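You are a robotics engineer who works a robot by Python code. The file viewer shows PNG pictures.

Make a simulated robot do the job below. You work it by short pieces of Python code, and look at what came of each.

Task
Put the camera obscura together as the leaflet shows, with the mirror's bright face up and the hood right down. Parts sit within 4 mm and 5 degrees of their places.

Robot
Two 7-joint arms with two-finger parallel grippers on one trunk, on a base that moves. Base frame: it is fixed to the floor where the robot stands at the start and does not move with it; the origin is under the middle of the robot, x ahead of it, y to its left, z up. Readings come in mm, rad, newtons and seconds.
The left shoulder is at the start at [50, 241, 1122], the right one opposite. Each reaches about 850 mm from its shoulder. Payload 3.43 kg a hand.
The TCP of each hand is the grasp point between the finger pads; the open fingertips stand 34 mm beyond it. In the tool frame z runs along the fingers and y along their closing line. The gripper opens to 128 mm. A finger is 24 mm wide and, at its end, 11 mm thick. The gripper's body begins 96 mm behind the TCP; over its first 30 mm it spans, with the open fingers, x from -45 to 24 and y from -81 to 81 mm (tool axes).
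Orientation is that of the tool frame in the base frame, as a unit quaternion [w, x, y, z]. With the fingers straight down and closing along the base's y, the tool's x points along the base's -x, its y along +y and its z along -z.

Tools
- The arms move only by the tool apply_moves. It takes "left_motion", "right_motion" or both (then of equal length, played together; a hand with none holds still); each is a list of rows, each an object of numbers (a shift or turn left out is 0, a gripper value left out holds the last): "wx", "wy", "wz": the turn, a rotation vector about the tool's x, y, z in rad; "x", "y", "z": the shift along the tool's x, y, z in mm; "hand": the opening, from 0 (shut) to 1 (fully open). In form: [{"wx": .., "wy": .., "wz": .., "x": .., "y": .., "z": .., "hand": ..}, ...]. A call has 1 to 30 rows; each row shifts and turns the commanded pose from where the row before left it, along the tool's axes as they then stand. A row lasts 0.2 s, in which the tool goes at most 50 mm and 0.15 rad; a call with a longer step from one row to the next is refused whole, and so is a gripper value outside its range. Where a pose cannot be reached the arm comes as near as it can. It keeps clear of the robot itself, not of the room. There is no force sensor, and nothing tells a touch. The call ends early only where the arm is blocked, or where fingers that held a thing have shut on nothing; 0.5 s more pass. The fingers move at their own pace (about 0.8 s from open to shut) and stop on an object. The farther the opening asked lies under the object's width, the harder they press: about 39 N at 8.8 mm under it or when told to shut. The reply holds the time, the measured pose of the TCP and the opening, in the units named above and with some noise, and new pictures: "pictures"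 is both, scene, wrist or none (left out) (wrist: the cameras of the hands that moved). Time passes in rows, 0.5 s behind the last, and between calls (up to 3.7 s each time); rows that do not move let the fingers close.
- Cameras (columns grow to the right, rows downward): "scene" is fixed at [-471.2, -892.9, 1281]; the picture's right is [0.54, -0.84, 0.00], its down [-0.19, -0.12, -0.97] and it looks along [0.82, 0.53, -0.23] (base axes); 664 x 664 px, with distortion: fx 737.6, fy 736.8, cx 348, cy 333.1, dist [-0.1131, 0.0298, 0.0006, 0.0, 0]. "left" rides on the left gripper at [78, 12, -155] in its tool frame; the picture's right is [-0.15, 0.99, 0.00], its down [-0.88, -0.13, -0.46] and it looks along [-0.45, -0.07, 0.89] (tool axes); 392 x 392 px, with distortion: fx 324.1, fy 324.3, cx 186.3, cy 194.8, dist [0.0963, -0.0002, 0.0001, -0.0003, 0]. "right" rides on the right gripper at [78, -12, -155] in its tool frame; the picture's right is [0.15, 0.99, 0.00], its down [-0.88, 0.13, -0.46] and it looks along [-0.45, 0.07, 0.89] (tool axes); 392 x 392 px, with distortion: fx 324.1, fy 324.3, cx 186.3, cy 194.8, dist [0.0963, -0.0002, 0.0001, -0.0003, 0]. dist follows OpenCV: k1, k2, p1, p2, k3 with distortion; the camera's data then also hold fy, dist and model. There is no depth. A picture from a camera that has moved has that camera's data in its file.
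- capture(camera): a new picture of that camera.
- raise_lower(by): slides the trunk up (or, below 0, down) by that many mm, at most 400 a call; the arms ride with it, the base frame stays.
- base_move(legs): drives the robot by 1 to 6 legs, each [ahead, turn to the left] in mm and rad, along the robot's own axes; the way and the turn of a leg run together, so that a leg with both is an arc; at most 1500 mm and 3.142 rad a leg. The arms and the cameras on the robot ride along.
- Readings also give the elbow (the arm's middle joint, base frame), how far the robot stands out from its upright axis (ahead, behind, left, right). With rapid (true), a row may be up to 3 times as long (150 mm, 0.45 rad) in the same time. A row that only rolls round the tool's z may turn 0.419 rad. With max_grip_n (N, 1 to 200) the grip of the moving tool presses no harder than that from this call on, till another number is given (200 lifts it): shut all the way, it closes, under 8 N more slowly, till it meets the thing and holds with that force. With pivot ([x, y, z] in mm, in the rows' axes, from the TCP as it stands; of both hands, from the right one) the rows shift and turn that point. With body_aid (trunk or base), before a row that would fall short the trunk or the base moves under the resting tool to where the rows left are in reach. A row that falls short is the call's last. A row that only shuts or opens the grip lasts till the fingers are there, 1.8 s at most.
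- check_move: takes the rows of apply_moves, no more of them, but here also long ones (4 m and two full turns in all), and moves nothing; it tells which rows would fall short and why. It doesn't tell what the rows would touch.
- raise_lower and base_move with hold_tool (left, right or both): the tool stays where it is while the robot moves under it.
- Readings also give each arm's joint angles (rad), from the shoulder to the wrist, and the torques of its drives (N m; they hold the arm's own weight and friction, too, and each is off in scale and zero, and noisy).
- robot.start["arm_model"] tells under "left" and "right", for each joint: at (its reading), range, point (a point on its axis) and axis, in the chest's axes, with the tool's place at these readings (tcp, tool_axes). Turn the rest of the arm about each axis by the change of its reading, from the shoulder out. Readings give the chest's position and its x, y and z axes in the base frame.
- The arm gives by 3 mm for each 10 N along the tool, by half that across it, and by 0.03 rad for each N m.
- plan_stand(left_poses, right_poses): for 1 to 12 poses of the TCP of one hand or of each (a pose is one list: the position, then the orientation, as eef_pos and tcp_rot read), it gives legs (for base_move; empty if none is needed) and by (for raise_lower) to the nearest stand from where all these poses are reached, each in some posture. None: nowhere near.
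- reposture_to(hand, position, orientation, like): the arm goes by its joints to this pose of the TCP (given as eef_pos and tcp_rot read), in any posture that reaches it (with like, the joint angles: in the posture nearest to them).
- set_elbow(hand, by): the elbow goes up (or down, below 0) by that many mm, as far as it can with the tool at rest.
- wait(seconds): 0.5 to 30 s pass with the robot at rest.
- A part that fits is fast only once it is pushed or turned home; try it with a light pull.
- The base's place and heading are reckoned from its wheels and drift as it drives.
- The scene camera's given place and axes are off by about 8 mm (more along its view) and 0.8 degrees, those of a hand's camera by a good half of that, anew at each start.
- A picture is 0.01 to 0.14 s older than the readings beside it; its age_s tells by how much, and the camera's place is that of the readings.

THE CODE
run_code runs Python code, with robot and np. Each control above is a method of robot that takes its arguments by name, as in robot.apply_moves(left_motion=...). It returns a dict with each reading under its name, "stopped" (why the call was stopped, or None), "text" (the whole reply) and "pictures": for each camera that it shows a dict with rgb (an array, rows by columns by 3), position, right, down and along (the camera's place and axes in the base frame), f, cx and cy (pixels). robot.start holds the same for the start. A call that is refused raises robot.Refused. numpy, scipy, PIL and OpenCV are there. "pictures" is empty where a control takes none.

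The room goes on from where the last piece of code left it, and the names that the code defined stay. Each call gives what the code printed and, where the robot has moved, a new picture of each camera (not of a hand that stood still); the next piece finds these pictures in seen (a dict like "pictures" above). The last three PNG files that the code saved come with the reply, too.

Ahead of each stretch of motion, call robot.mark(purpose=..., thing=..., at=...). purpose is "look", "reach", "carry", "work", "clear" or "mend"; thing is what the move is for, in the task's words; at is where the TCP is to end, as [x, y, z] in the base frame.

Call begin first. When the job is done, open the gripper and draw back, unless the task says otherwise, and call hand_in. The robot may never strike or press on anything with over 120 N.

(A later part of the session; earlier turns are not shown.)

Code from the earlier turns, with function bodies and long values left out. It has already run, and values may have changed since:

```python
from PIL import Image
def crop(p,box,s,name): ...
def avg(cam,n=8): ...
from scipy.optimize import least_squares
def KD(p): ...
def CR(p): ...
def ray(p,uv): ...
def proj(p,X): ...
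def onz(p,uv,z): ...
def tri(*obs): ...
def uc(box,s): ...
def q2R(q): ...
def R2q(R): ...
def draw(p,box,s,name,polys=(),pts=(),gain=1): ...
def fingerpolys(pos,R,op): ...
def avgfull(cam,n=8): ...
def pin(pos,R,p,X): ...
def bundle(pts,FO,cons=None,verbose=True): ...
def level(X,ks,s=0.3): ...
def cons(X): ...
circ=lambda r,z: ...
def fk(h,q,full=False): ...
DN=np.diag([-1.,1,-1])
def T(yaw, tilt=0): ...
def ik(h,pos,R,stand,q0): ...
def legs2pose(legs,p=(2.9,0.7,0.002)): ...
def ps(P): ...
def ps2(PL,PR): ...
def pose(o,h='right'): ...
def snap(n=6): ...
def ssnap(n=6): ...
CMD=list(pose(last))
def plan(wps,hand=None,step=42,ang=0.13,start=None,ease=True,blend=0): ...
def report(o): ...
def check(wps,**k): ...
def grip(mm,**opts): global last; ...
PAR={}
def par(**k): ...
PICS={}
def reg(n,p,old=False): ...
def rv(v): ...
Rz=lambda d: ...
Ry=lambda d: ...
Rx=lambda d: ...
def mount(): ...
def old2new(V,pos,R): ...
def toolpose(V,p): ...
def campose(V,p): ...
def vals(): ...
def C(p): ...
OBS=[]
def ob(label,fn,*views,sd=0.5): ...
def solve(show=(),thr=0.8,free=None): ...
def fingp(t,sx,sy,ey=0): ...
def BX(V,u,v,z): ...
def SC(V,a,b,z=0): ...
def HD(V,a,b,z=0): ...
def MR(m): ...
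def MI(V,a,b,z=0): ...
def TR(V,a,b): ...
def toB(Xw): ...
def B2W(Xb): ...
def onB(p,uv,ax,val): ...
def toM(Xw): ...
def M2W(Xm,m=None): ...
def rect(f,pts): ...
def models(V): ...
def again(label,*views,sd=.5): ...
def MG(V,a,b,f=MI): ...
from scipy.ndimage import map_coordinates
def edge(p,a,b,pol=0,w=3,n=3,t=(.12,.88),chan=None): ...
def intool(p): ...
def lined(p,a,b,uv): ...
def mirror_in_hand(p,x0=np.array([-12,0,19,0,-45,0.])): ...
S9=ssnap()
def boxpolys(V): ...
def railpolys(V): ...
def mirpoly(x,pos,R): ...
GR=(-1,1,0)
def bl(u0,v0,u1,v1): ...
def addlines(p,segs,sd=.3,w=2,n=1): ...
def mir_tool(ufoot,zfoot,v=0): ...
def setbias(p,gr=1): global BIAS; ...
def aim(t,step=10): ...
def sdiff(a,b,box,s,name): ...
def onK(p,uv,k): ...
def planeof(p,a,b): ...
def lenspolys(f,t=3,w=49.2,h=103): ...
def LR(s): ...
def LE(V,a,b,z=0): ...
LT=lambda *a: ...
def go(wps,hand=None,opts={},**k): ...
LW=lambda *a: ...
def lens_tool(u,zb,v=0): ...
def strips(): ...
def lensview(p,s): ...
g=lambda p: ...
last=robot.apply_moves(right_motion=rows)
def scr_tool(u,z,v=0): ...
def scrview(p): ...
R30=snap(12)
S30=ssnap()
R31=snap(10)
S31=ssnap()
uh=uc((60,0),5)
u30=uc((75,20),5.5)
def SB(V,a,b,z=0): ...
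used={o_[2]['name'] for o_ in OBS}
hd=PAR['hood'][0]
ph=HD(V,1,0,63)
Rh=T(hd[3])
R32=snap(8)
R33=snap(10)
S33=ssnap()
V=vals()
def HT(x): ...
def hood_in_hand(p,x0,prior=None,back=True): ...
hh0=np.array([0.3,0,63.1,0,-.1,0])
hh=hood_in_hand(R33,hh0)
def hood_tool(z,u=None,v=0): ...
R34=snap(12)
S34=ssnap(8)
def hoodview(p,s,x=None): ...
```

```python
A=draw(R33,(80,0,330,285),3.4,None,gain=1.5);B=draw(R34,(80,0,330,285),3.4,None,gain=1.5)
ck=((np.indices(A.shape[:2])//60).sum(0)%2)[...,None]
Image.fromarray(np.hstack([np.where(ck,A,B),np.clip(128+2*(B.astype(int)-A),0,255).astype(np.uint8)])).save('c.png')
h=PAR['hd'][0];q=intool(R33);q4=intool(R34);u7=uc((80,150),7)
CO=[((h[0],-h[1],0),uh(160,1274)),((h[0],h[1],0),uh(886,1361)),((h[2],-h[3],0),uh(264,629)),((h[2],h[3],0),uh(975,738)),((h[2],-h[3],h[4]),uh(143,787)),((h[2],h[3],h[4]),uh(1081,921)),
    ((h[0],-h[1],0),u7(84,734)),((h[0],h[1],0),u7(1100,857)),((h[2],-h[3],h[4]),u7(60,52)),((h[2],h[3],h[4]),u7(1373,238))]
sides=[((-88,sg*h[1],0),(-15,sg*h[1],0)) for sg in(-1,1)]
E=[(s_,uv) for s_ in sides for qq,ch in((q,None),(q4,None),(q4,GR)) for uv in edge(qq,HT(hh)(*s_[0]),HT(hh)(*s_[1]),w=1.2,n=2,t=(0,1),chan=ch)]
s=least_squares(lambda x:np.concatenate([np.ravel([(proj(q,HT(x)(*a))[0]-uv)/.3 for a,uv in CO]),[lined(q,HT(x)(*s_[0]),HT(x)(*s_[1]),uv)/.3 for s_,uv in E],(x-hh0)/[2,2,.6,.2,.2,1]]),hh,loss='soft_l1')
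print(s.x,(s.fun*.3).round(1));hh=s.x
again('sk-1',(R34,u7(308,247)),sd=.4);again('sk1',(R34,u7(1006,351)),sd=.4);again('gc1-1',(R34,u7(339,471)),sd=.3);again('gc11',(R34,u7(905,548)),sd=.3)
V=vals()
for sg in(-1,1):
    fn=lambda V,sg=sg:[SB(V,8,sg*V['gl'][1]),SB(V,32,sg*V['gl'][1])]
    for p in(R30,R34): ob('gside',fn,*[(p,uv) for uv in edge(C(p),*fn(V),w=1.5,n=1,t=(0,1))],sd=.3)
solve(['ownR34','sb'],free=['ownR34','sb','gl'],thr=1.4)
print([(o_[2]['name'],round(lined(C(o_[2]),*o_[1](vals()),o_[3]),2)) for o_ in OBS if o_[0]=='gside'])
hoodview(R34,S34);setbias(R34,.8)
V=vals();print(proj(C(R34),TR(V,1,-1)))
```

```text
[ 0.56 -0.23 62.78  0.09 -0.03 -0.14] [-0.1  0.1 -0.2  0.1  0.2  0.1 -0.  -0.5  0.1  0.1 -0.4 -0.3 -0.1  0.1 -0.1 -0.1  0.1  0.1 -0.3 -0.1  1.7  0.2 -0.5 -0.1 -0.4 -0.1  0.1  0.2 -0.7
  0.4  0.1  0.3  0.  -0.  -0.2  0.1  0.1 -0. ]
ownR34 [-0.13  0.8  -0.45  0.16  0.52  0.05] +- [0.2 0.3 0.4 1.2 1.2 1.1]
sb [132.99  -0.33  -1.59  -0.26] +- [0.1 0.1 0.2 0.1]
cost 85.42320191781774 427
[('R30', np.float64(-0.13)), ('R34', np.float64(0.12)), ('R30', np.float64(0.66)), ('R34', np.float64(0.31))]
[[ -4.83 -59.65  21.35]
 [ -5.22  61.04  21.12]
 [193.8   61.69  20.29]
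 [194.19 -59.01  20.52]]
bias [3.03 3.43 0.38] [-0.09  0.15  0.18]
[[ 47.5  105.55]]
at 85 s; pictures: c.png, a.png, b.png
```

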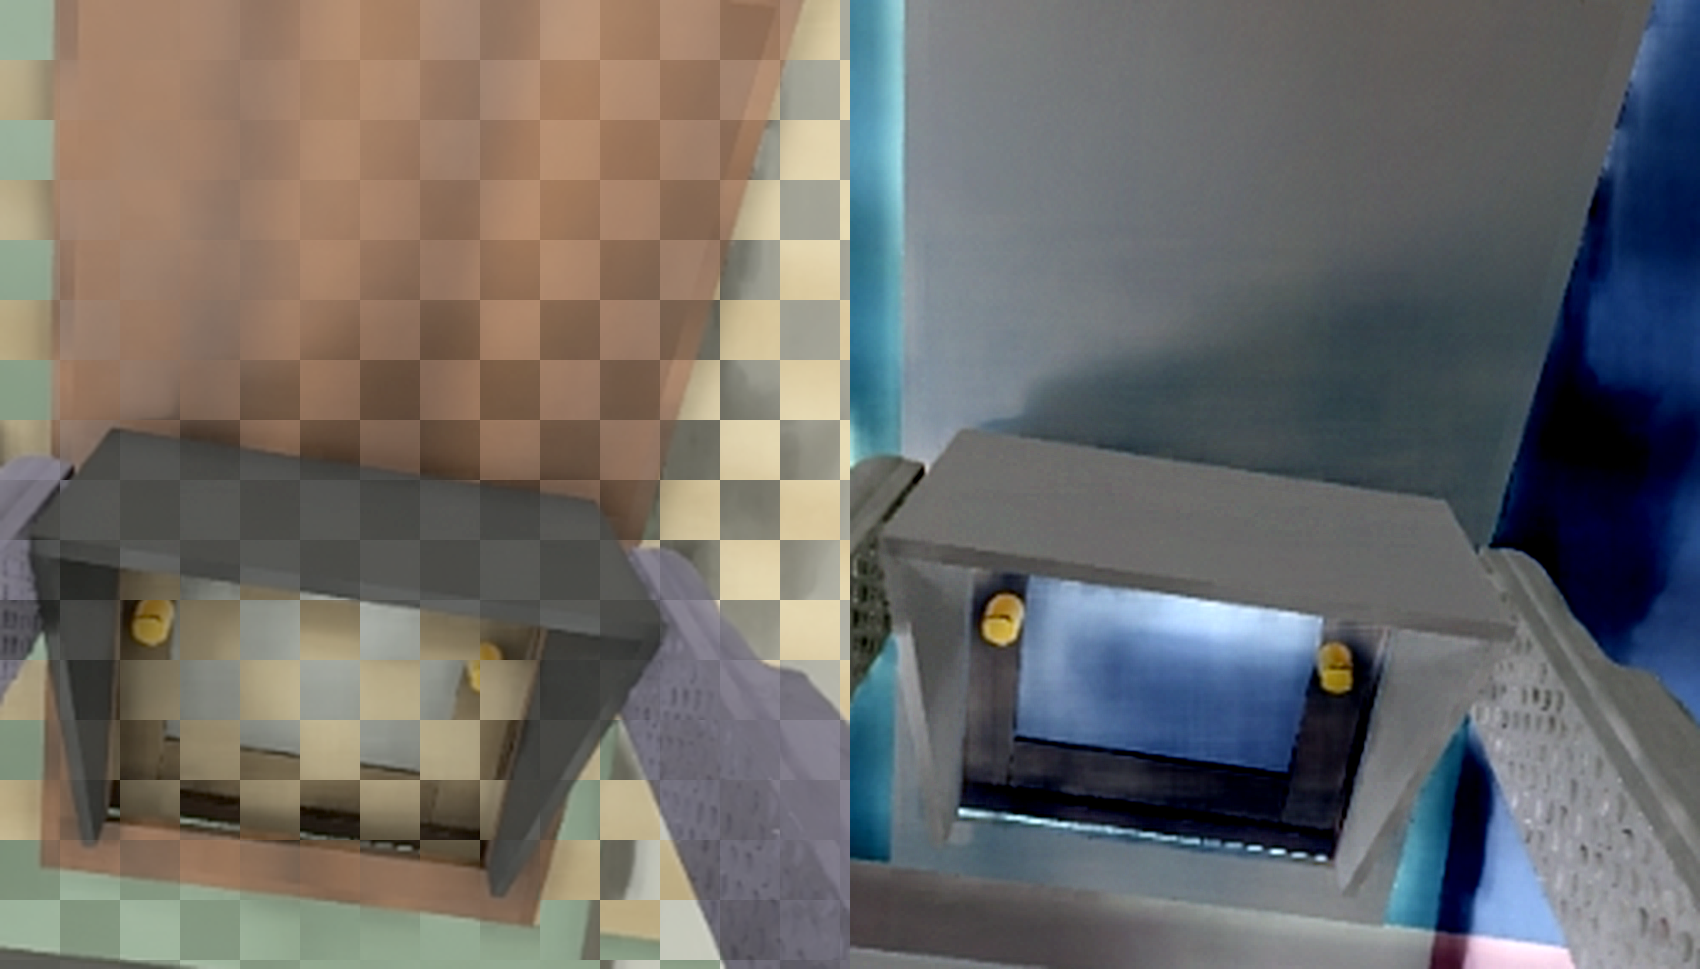

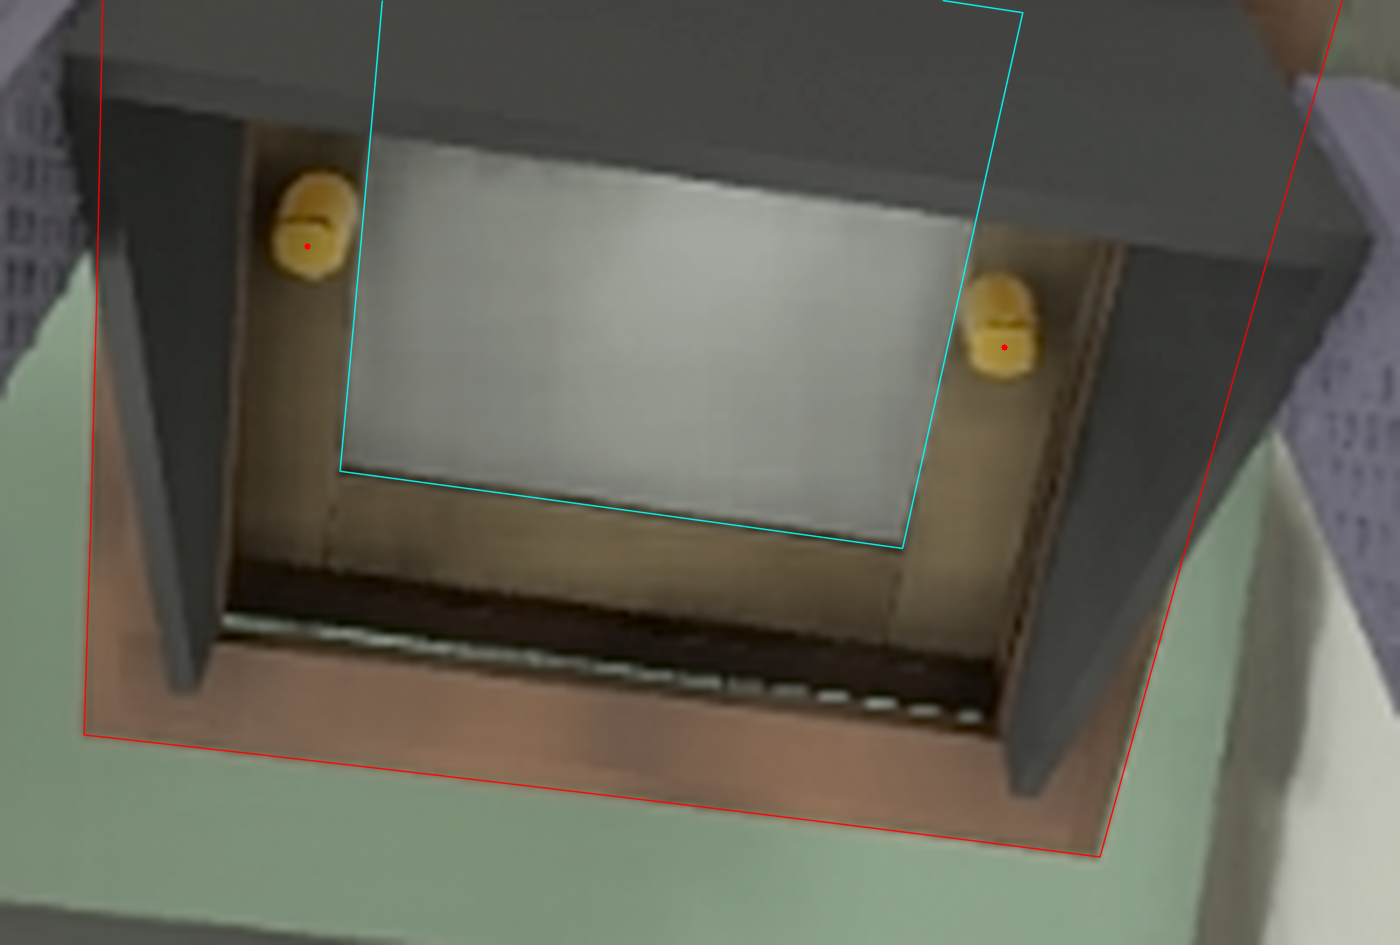

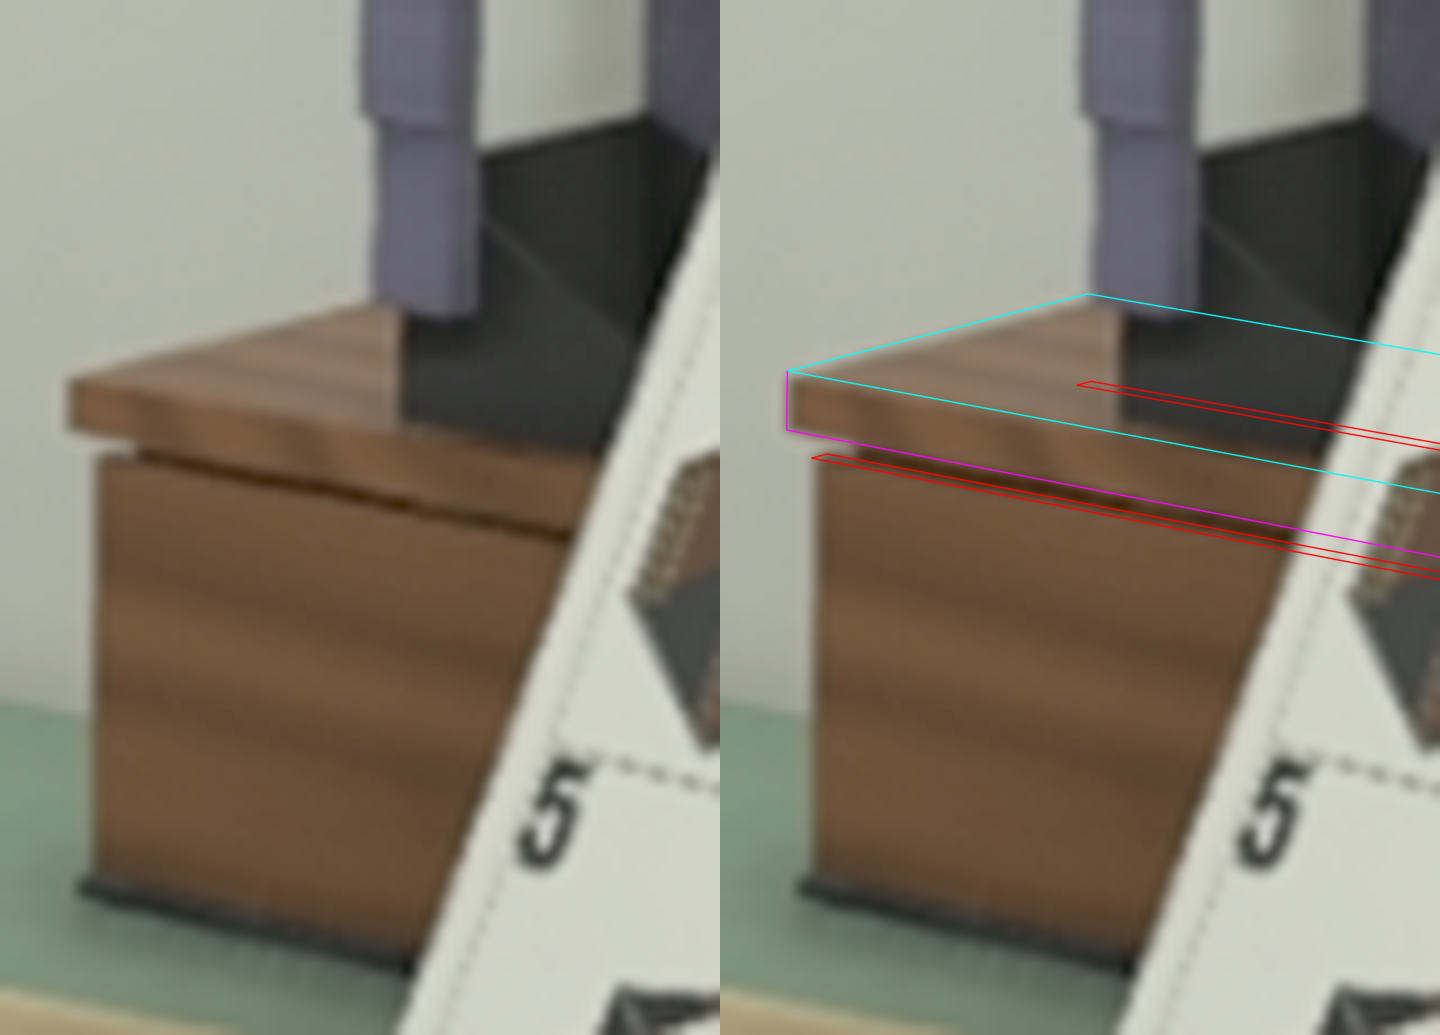

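```python
go([aim(hood_tool(17),2),aim(hood_tool(8),2)],ease=False)
R35=snap(12);reg('R35',R35);S35=ssnap(8);reg('S35',S35);hoodview(R35,S35)
```

```text
stopped None pos [ 896.8 -209.3  999.2] err [ 3.1  4.3 -1.9] rot err deg [0.15 0.31 0.31] open 97.2
 q [1.571, 1.574, -1.508, 0.852, -1.607, 1.616, -0.965] tau [4.03, -0.44, 5.25, -0.21, -0.08, -0.18, 0.07] elbow [616.6, -327.4, 1224.0] chest [82.6, -178.5, 1221.9]
[[ -5.25 -60.57   6.26]
 [ -5.71  60.13   5.82]
 [193.31  60.89   5.27]
 [193.77 -59.81   5.71]]
at 87 s; pictures: scene, right, a.png, b.png
```

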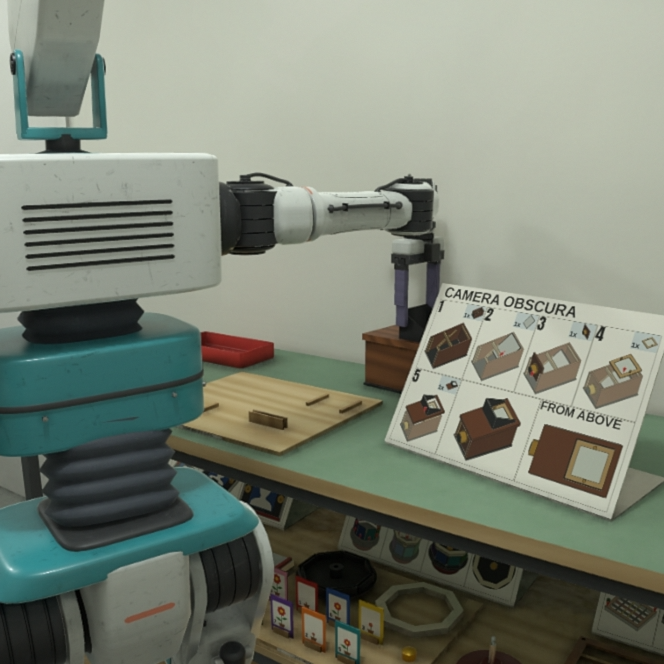

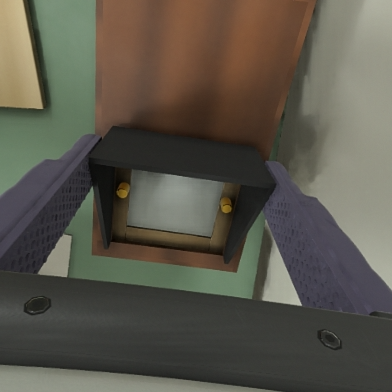

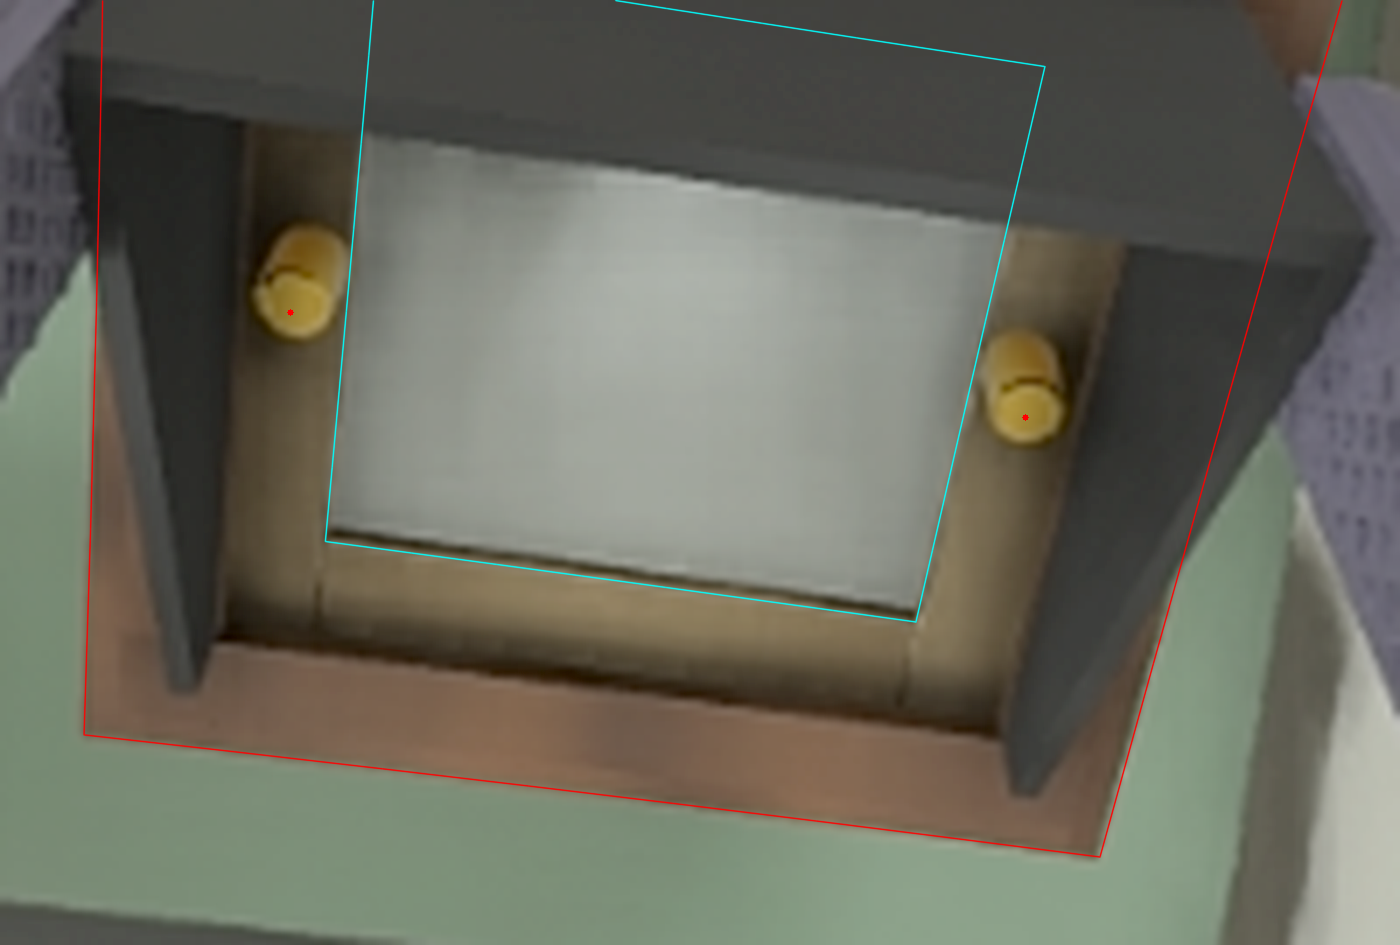

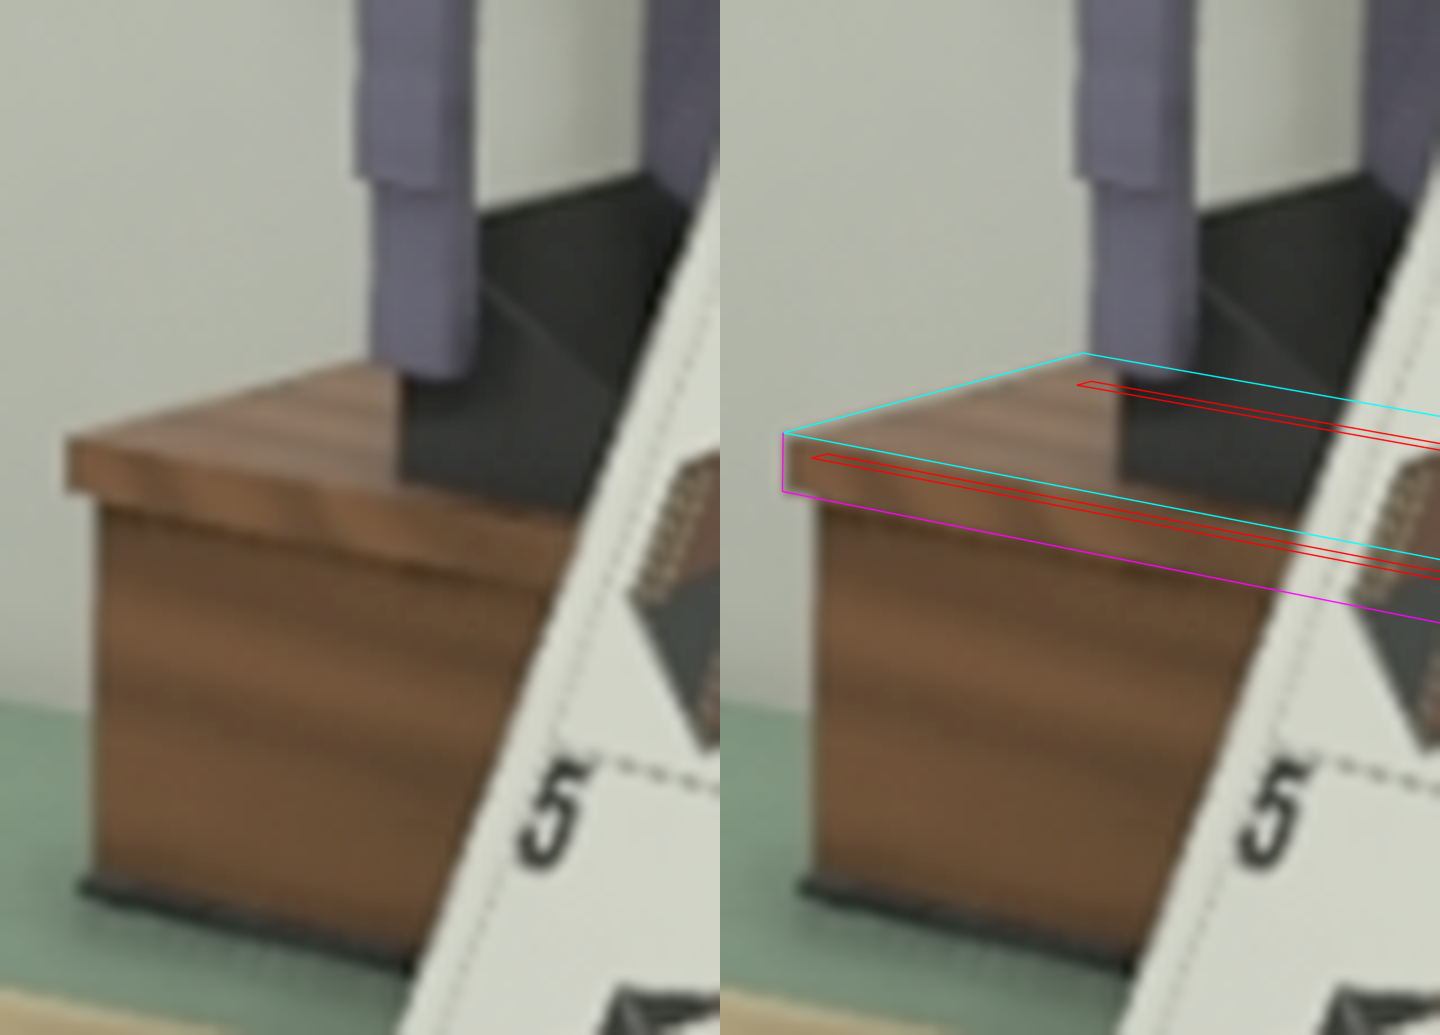

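```python
robot.mark(purpose='work',thing='hood',at=hood_tool(4)[0].round().tolist())
go([(CMD[0]+[0,0,-8],CMD[1],2.7)],ease=False)
R36=snap(12);reg('R36',R36);S36=ssnap(8);reg('S36',S36);hoodview(R36,S36)
```

```text
stopped None pos [ 896.3 -209.2  998.7] err [2.6 4.4 5.6] rot err deg [0.21 0.06 0.31] open 97.2
 q [1.562, 1.573, -1.51, 0.846, -1.602, 1.607, -0.967] tau [-0.18, -1.62, 1.52, 0.08, 0.74, 0.45, 0.08] elbow [618.3, -325.5, 1223.2] chest [81.4, -177.3, 1221.5]
[[ -4.54 -60.9    5.67]
 [ -4.88  59.79   5.76]
 [194.13  60.37   4.95]
 [194.48 -60.33   4.87]]
at 88 s; pictures: scene, a.png, b.png
```

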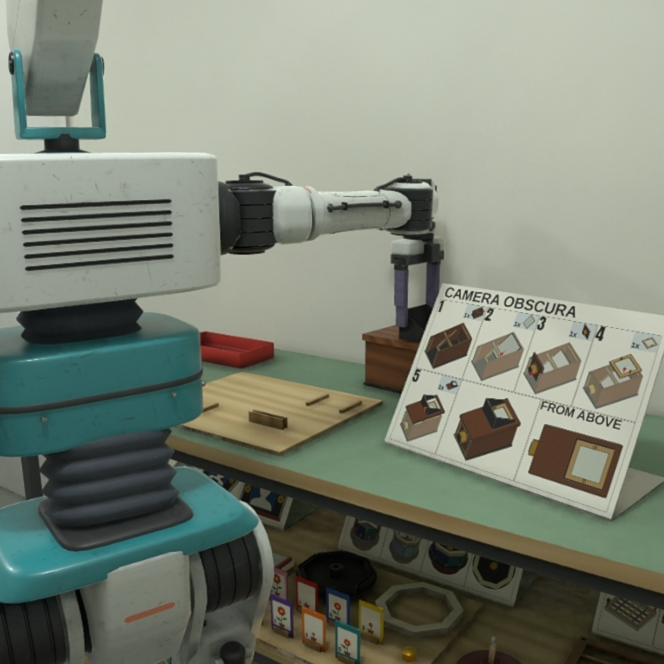

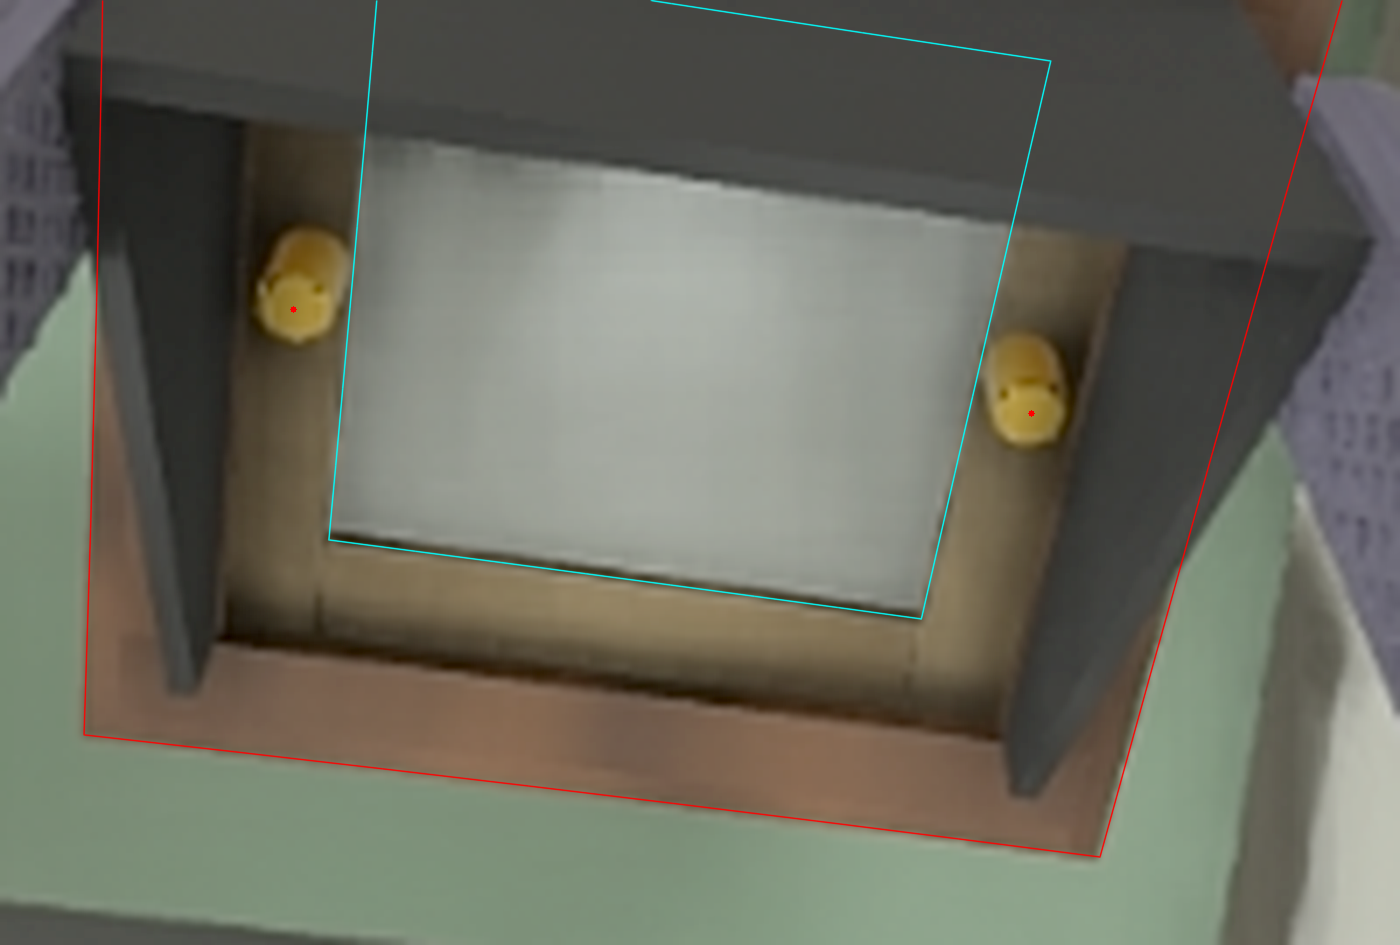

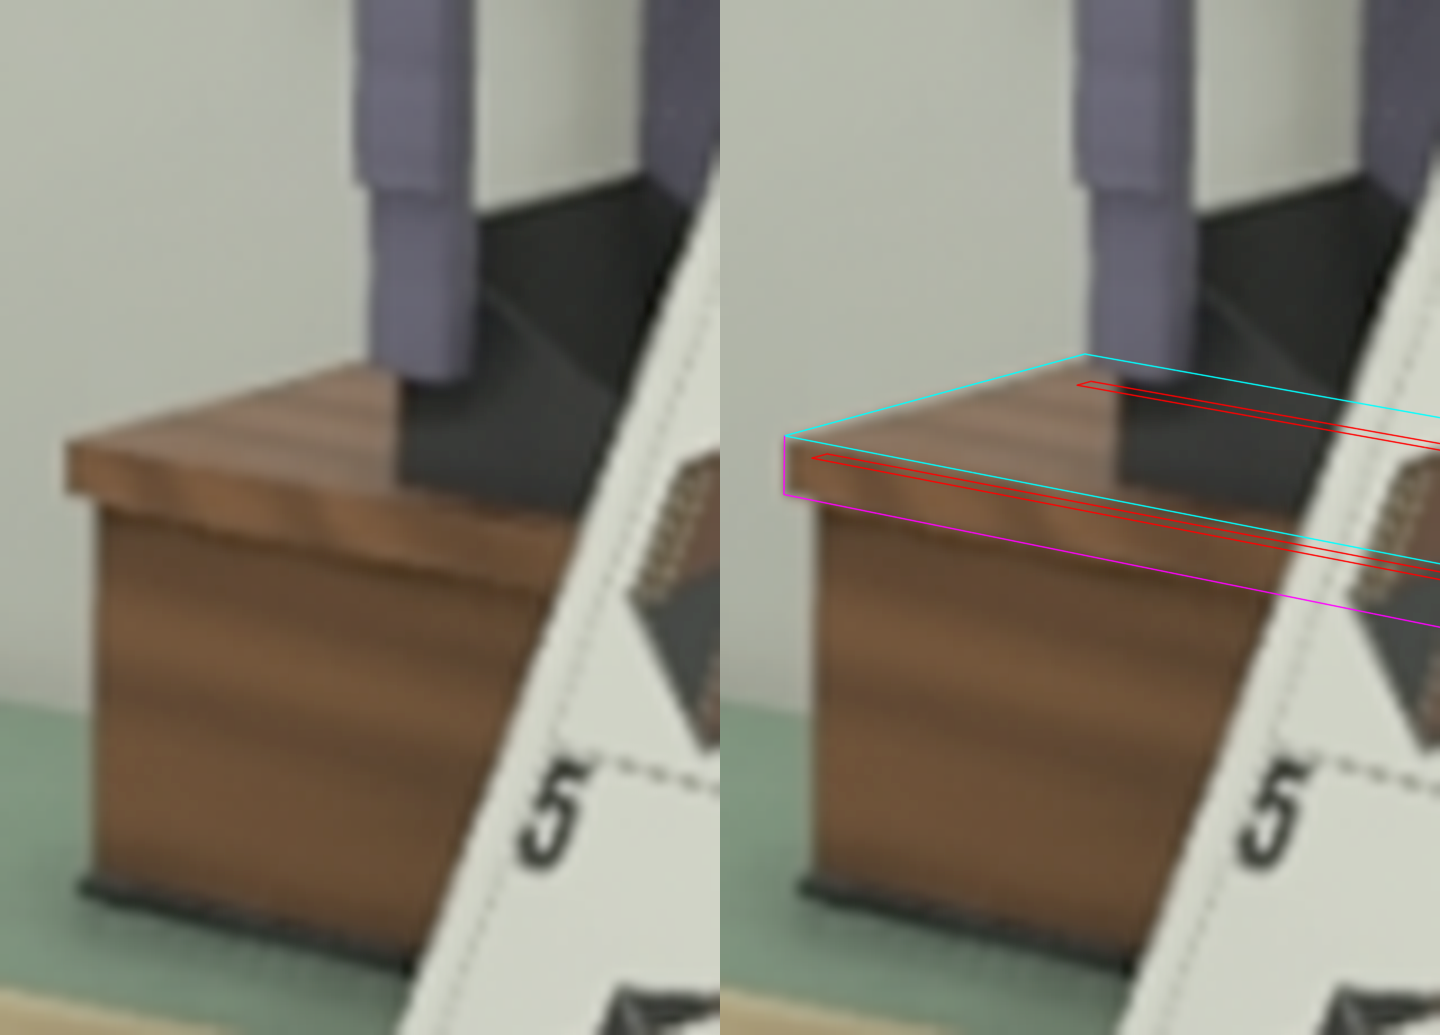

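```python
q=intool(R33);f=HT(hh)
def prof(p,a,b,dirv,rng):
    g=p['rgb'].astype(float);out=[]
    for t_ in rng:
        P_=proj(p,np.linspace(a,b,60)+t_*np.array(dirv));out.append([map_coordinates(g[...,c],[P_[:,1],P_[:,0]],order=3).mean() for c in range(3)])
    return np.array(out)
rng=np.arange(76,90,.5)
for t_,c in zip(rng,prof(q,f(0,-30,0),f(0,30,0),f(1,0,0)-f(0,0,0),rng)): print(t_,c.round())
print('cam in hood frame',(q['position']-hh[:3])@DN)
s=C(S36);rng=np.arange(-14,9,1.)
print('hood front corner, by height');
for t_,c in zip(rng,prof(s,B2W([-3.5,-60.4,0]),B2W([-1,-60.4,0]),[0,0,1],rng)): print(t_,c.round())
rng=np.arange(-3,7,1.);print('box corner')
for t_,c in zip(rng,prof(C(S9),B2W([1.2,-56,0]),B2W([3.7,-56,0]),[0,0,1],rng)): print(t_,c.round())
```

```text
76.0 [71. 62. 43.]
76.5 [67. 58. 40.]
77.0 [64. 55. 38.]
77.5 [62. 53. 36.]
78.0 [59. 51. 35.]
78.5 [58. 50. 34.]
79.0 [57. 48. 33.]
79.5 [56. 47. 32.]
80.0 [55. 46. 30.]
80.5 [55. 44. 29.]
81.0 [56. 44. 28.]
81.5 [59. 44. 28.]
82.0 [63. 45. 28.]
82.5 [65. 45. 28.]
83.0 [66. 44. 25.]
83.5 [67. 43. 24.]
84.0 [74. 48. 28.]
84.5 [88. 59. 39.]
85.0 [101.  71.  49.]
85.5 [108.  76.  54.]
86.0 [109.  76.  53.]
86.5 [108.  74.  51.]
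87.0 [108.  74.  51.]
87.5 [108.  74.  51.]
88.0 [108.  74.  51.]
88.5 [108.  74.  51.]
89.0 [108.  74.  51.]
89.5 [108.  74.  51.]
cam in hood frame [-74.71  -7.66 214.99]
hood front corner, by height
-14.0 [151. 155. 140.]
-13.0 [153. 155. 139.]
-12.0 [153. 153. 137.]
-11.0 [149. 147. 132.]
-10.0 [138. 134. 118.]
-9.0 [119. 112.  95.]
-8.0 [98. 87. 69.]
-7.0 [84. 70. 52.]
-6.0 [81. 65. 45.]
-5.0 [82. 64. 44.]
-4.0 [84. 64. 44.]
-3.0 [85. 65. 45.]
-2.0 [86. 65. 45.]
-1.0 [85. 65. 45.]
0.0 [84. 64. 44.]
1.0 [82. 63. 44.]
2.0 [81. 63. 45.]
3.0 [84. 68. 50.]
4.0 [97. 84. 66.]
5.0 [119. 109.  92.]
6.0 [138. 133. 116.]
7.0 [150. 147. 132.]
8.0 [155. 155. 140.]
box corner
-3.0 [75. 65. 50.]
-2.0 [75. 66. 50.]
-1.0 [81. 73. 57.]
0.0 [94. 88. 73.]
1.0 [113. 109.  94.]
2.0 [131. 130. 115.]
3.0 [146. 147. 131.]
4.0 [153. 156. 140.]
5.0 [154. 157. 141.]
6.0 [152. 156. 140.]
at 88 s; pictures: none, as the robot has not moved
```

```python
endp=[770,-70,1085]
robot.mark(purpose='clear',thing='hood',at=endp)
go([(CMD[0]+[0,0,6.5],CMD[1],3.3)],hand=118,ease=False)
assert last['right_opening']>108
go([(CMD[0]+[0,0,55],CMD[1],16),(endp,T(-68),30)],blend=.7)
R37=snap(10);reg('R37',R37);S37=ssnap(8);reg('S37',S37);V=vals();h=V['hd']
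draw(C(R37),(60,60,392,310),4.2,'a.png',[[B2W([94.8+a*h[0],b*h[1],4]) for a,b in[(-1,-1),(-1,1),(1,1),(1,-1),(-1,-1)]]],gain=1.4)
sdiff(S36,S37,(355,285,435,400),8,'b.png')
```

```text
stopped None pos [ 895.1 -209.5  998.7] err [ 1.4  4.1 -0.9] rot err deg [-0.1   0.24  0.31] open 118.3
 q [1.562, 1.576, -1.506, 0.859, -1.606, 1.613, -0.958] tau [4.24, -0.72, 5.21, -0.43, -0.07, -0.11, 0.07] elbow [619.5, -324.1, 1223.0] chest [80.7, -177.5, 1221.9]
stopped None pos [ 771.2  -66.  1085.8] err [1.2 4.  0.8] rot err deg [0.06 0.09 0.33] open 118.3
 q [1.62, 1.527, -1.302, 1.447, -1.607, 1.888, -0.866] tau [5.75, -0.75, 6.45, -0.28, 0.03, -0.24, 0.04] elbow [622.2, -312.3, 1228.4] chest [80.9, -177.4, 1221.9]
at 91 s; pictures: scene, right, a.png, b.png
```

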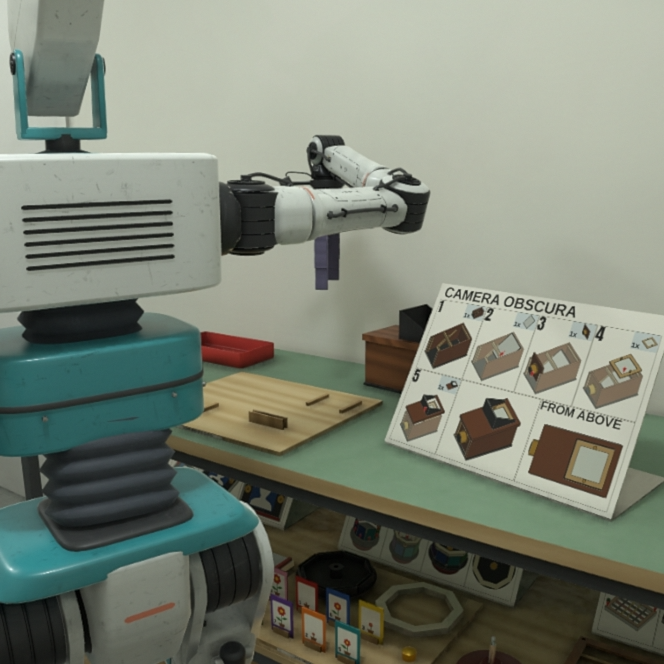

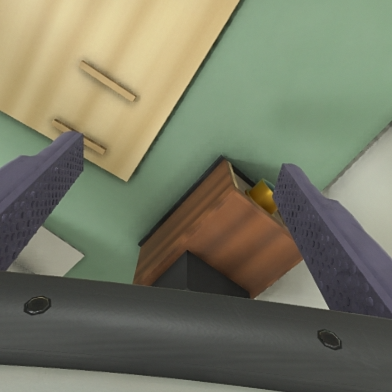

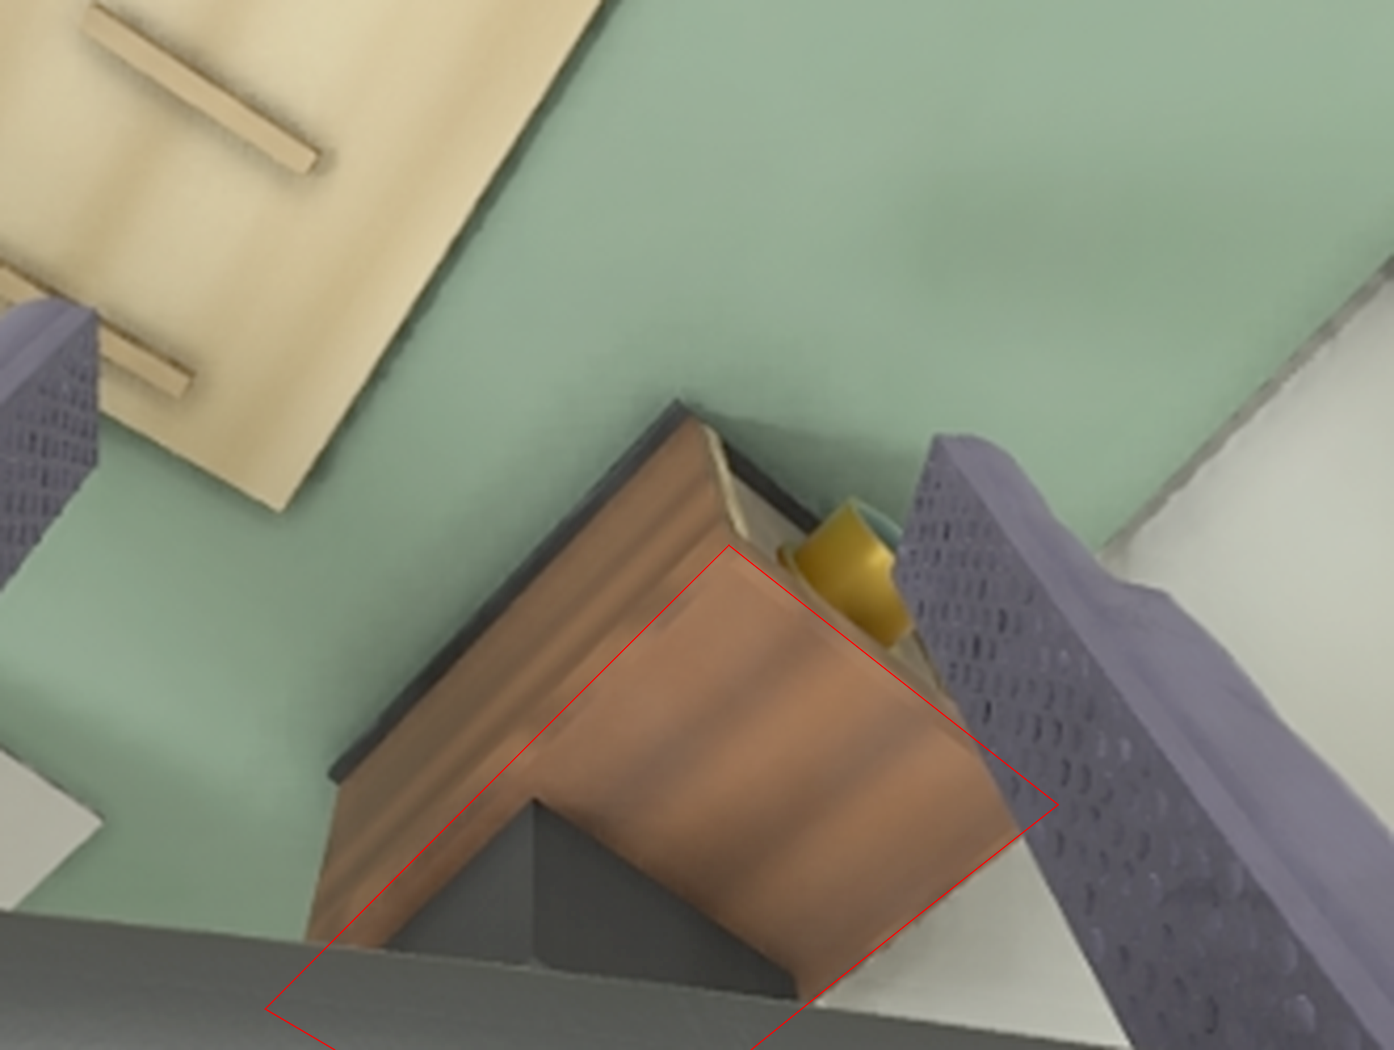

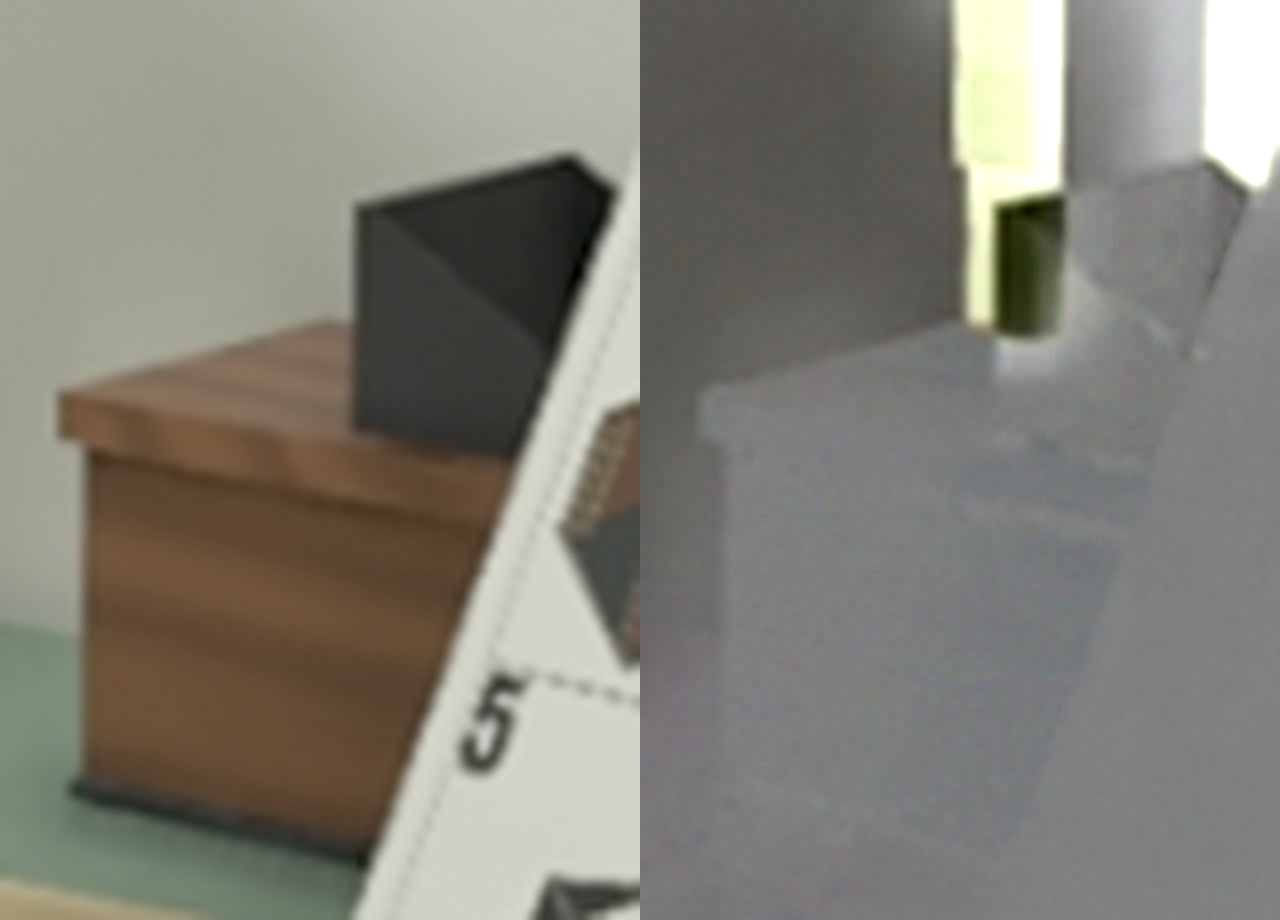

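Request:
hand_in()

```text
Handed in.
```

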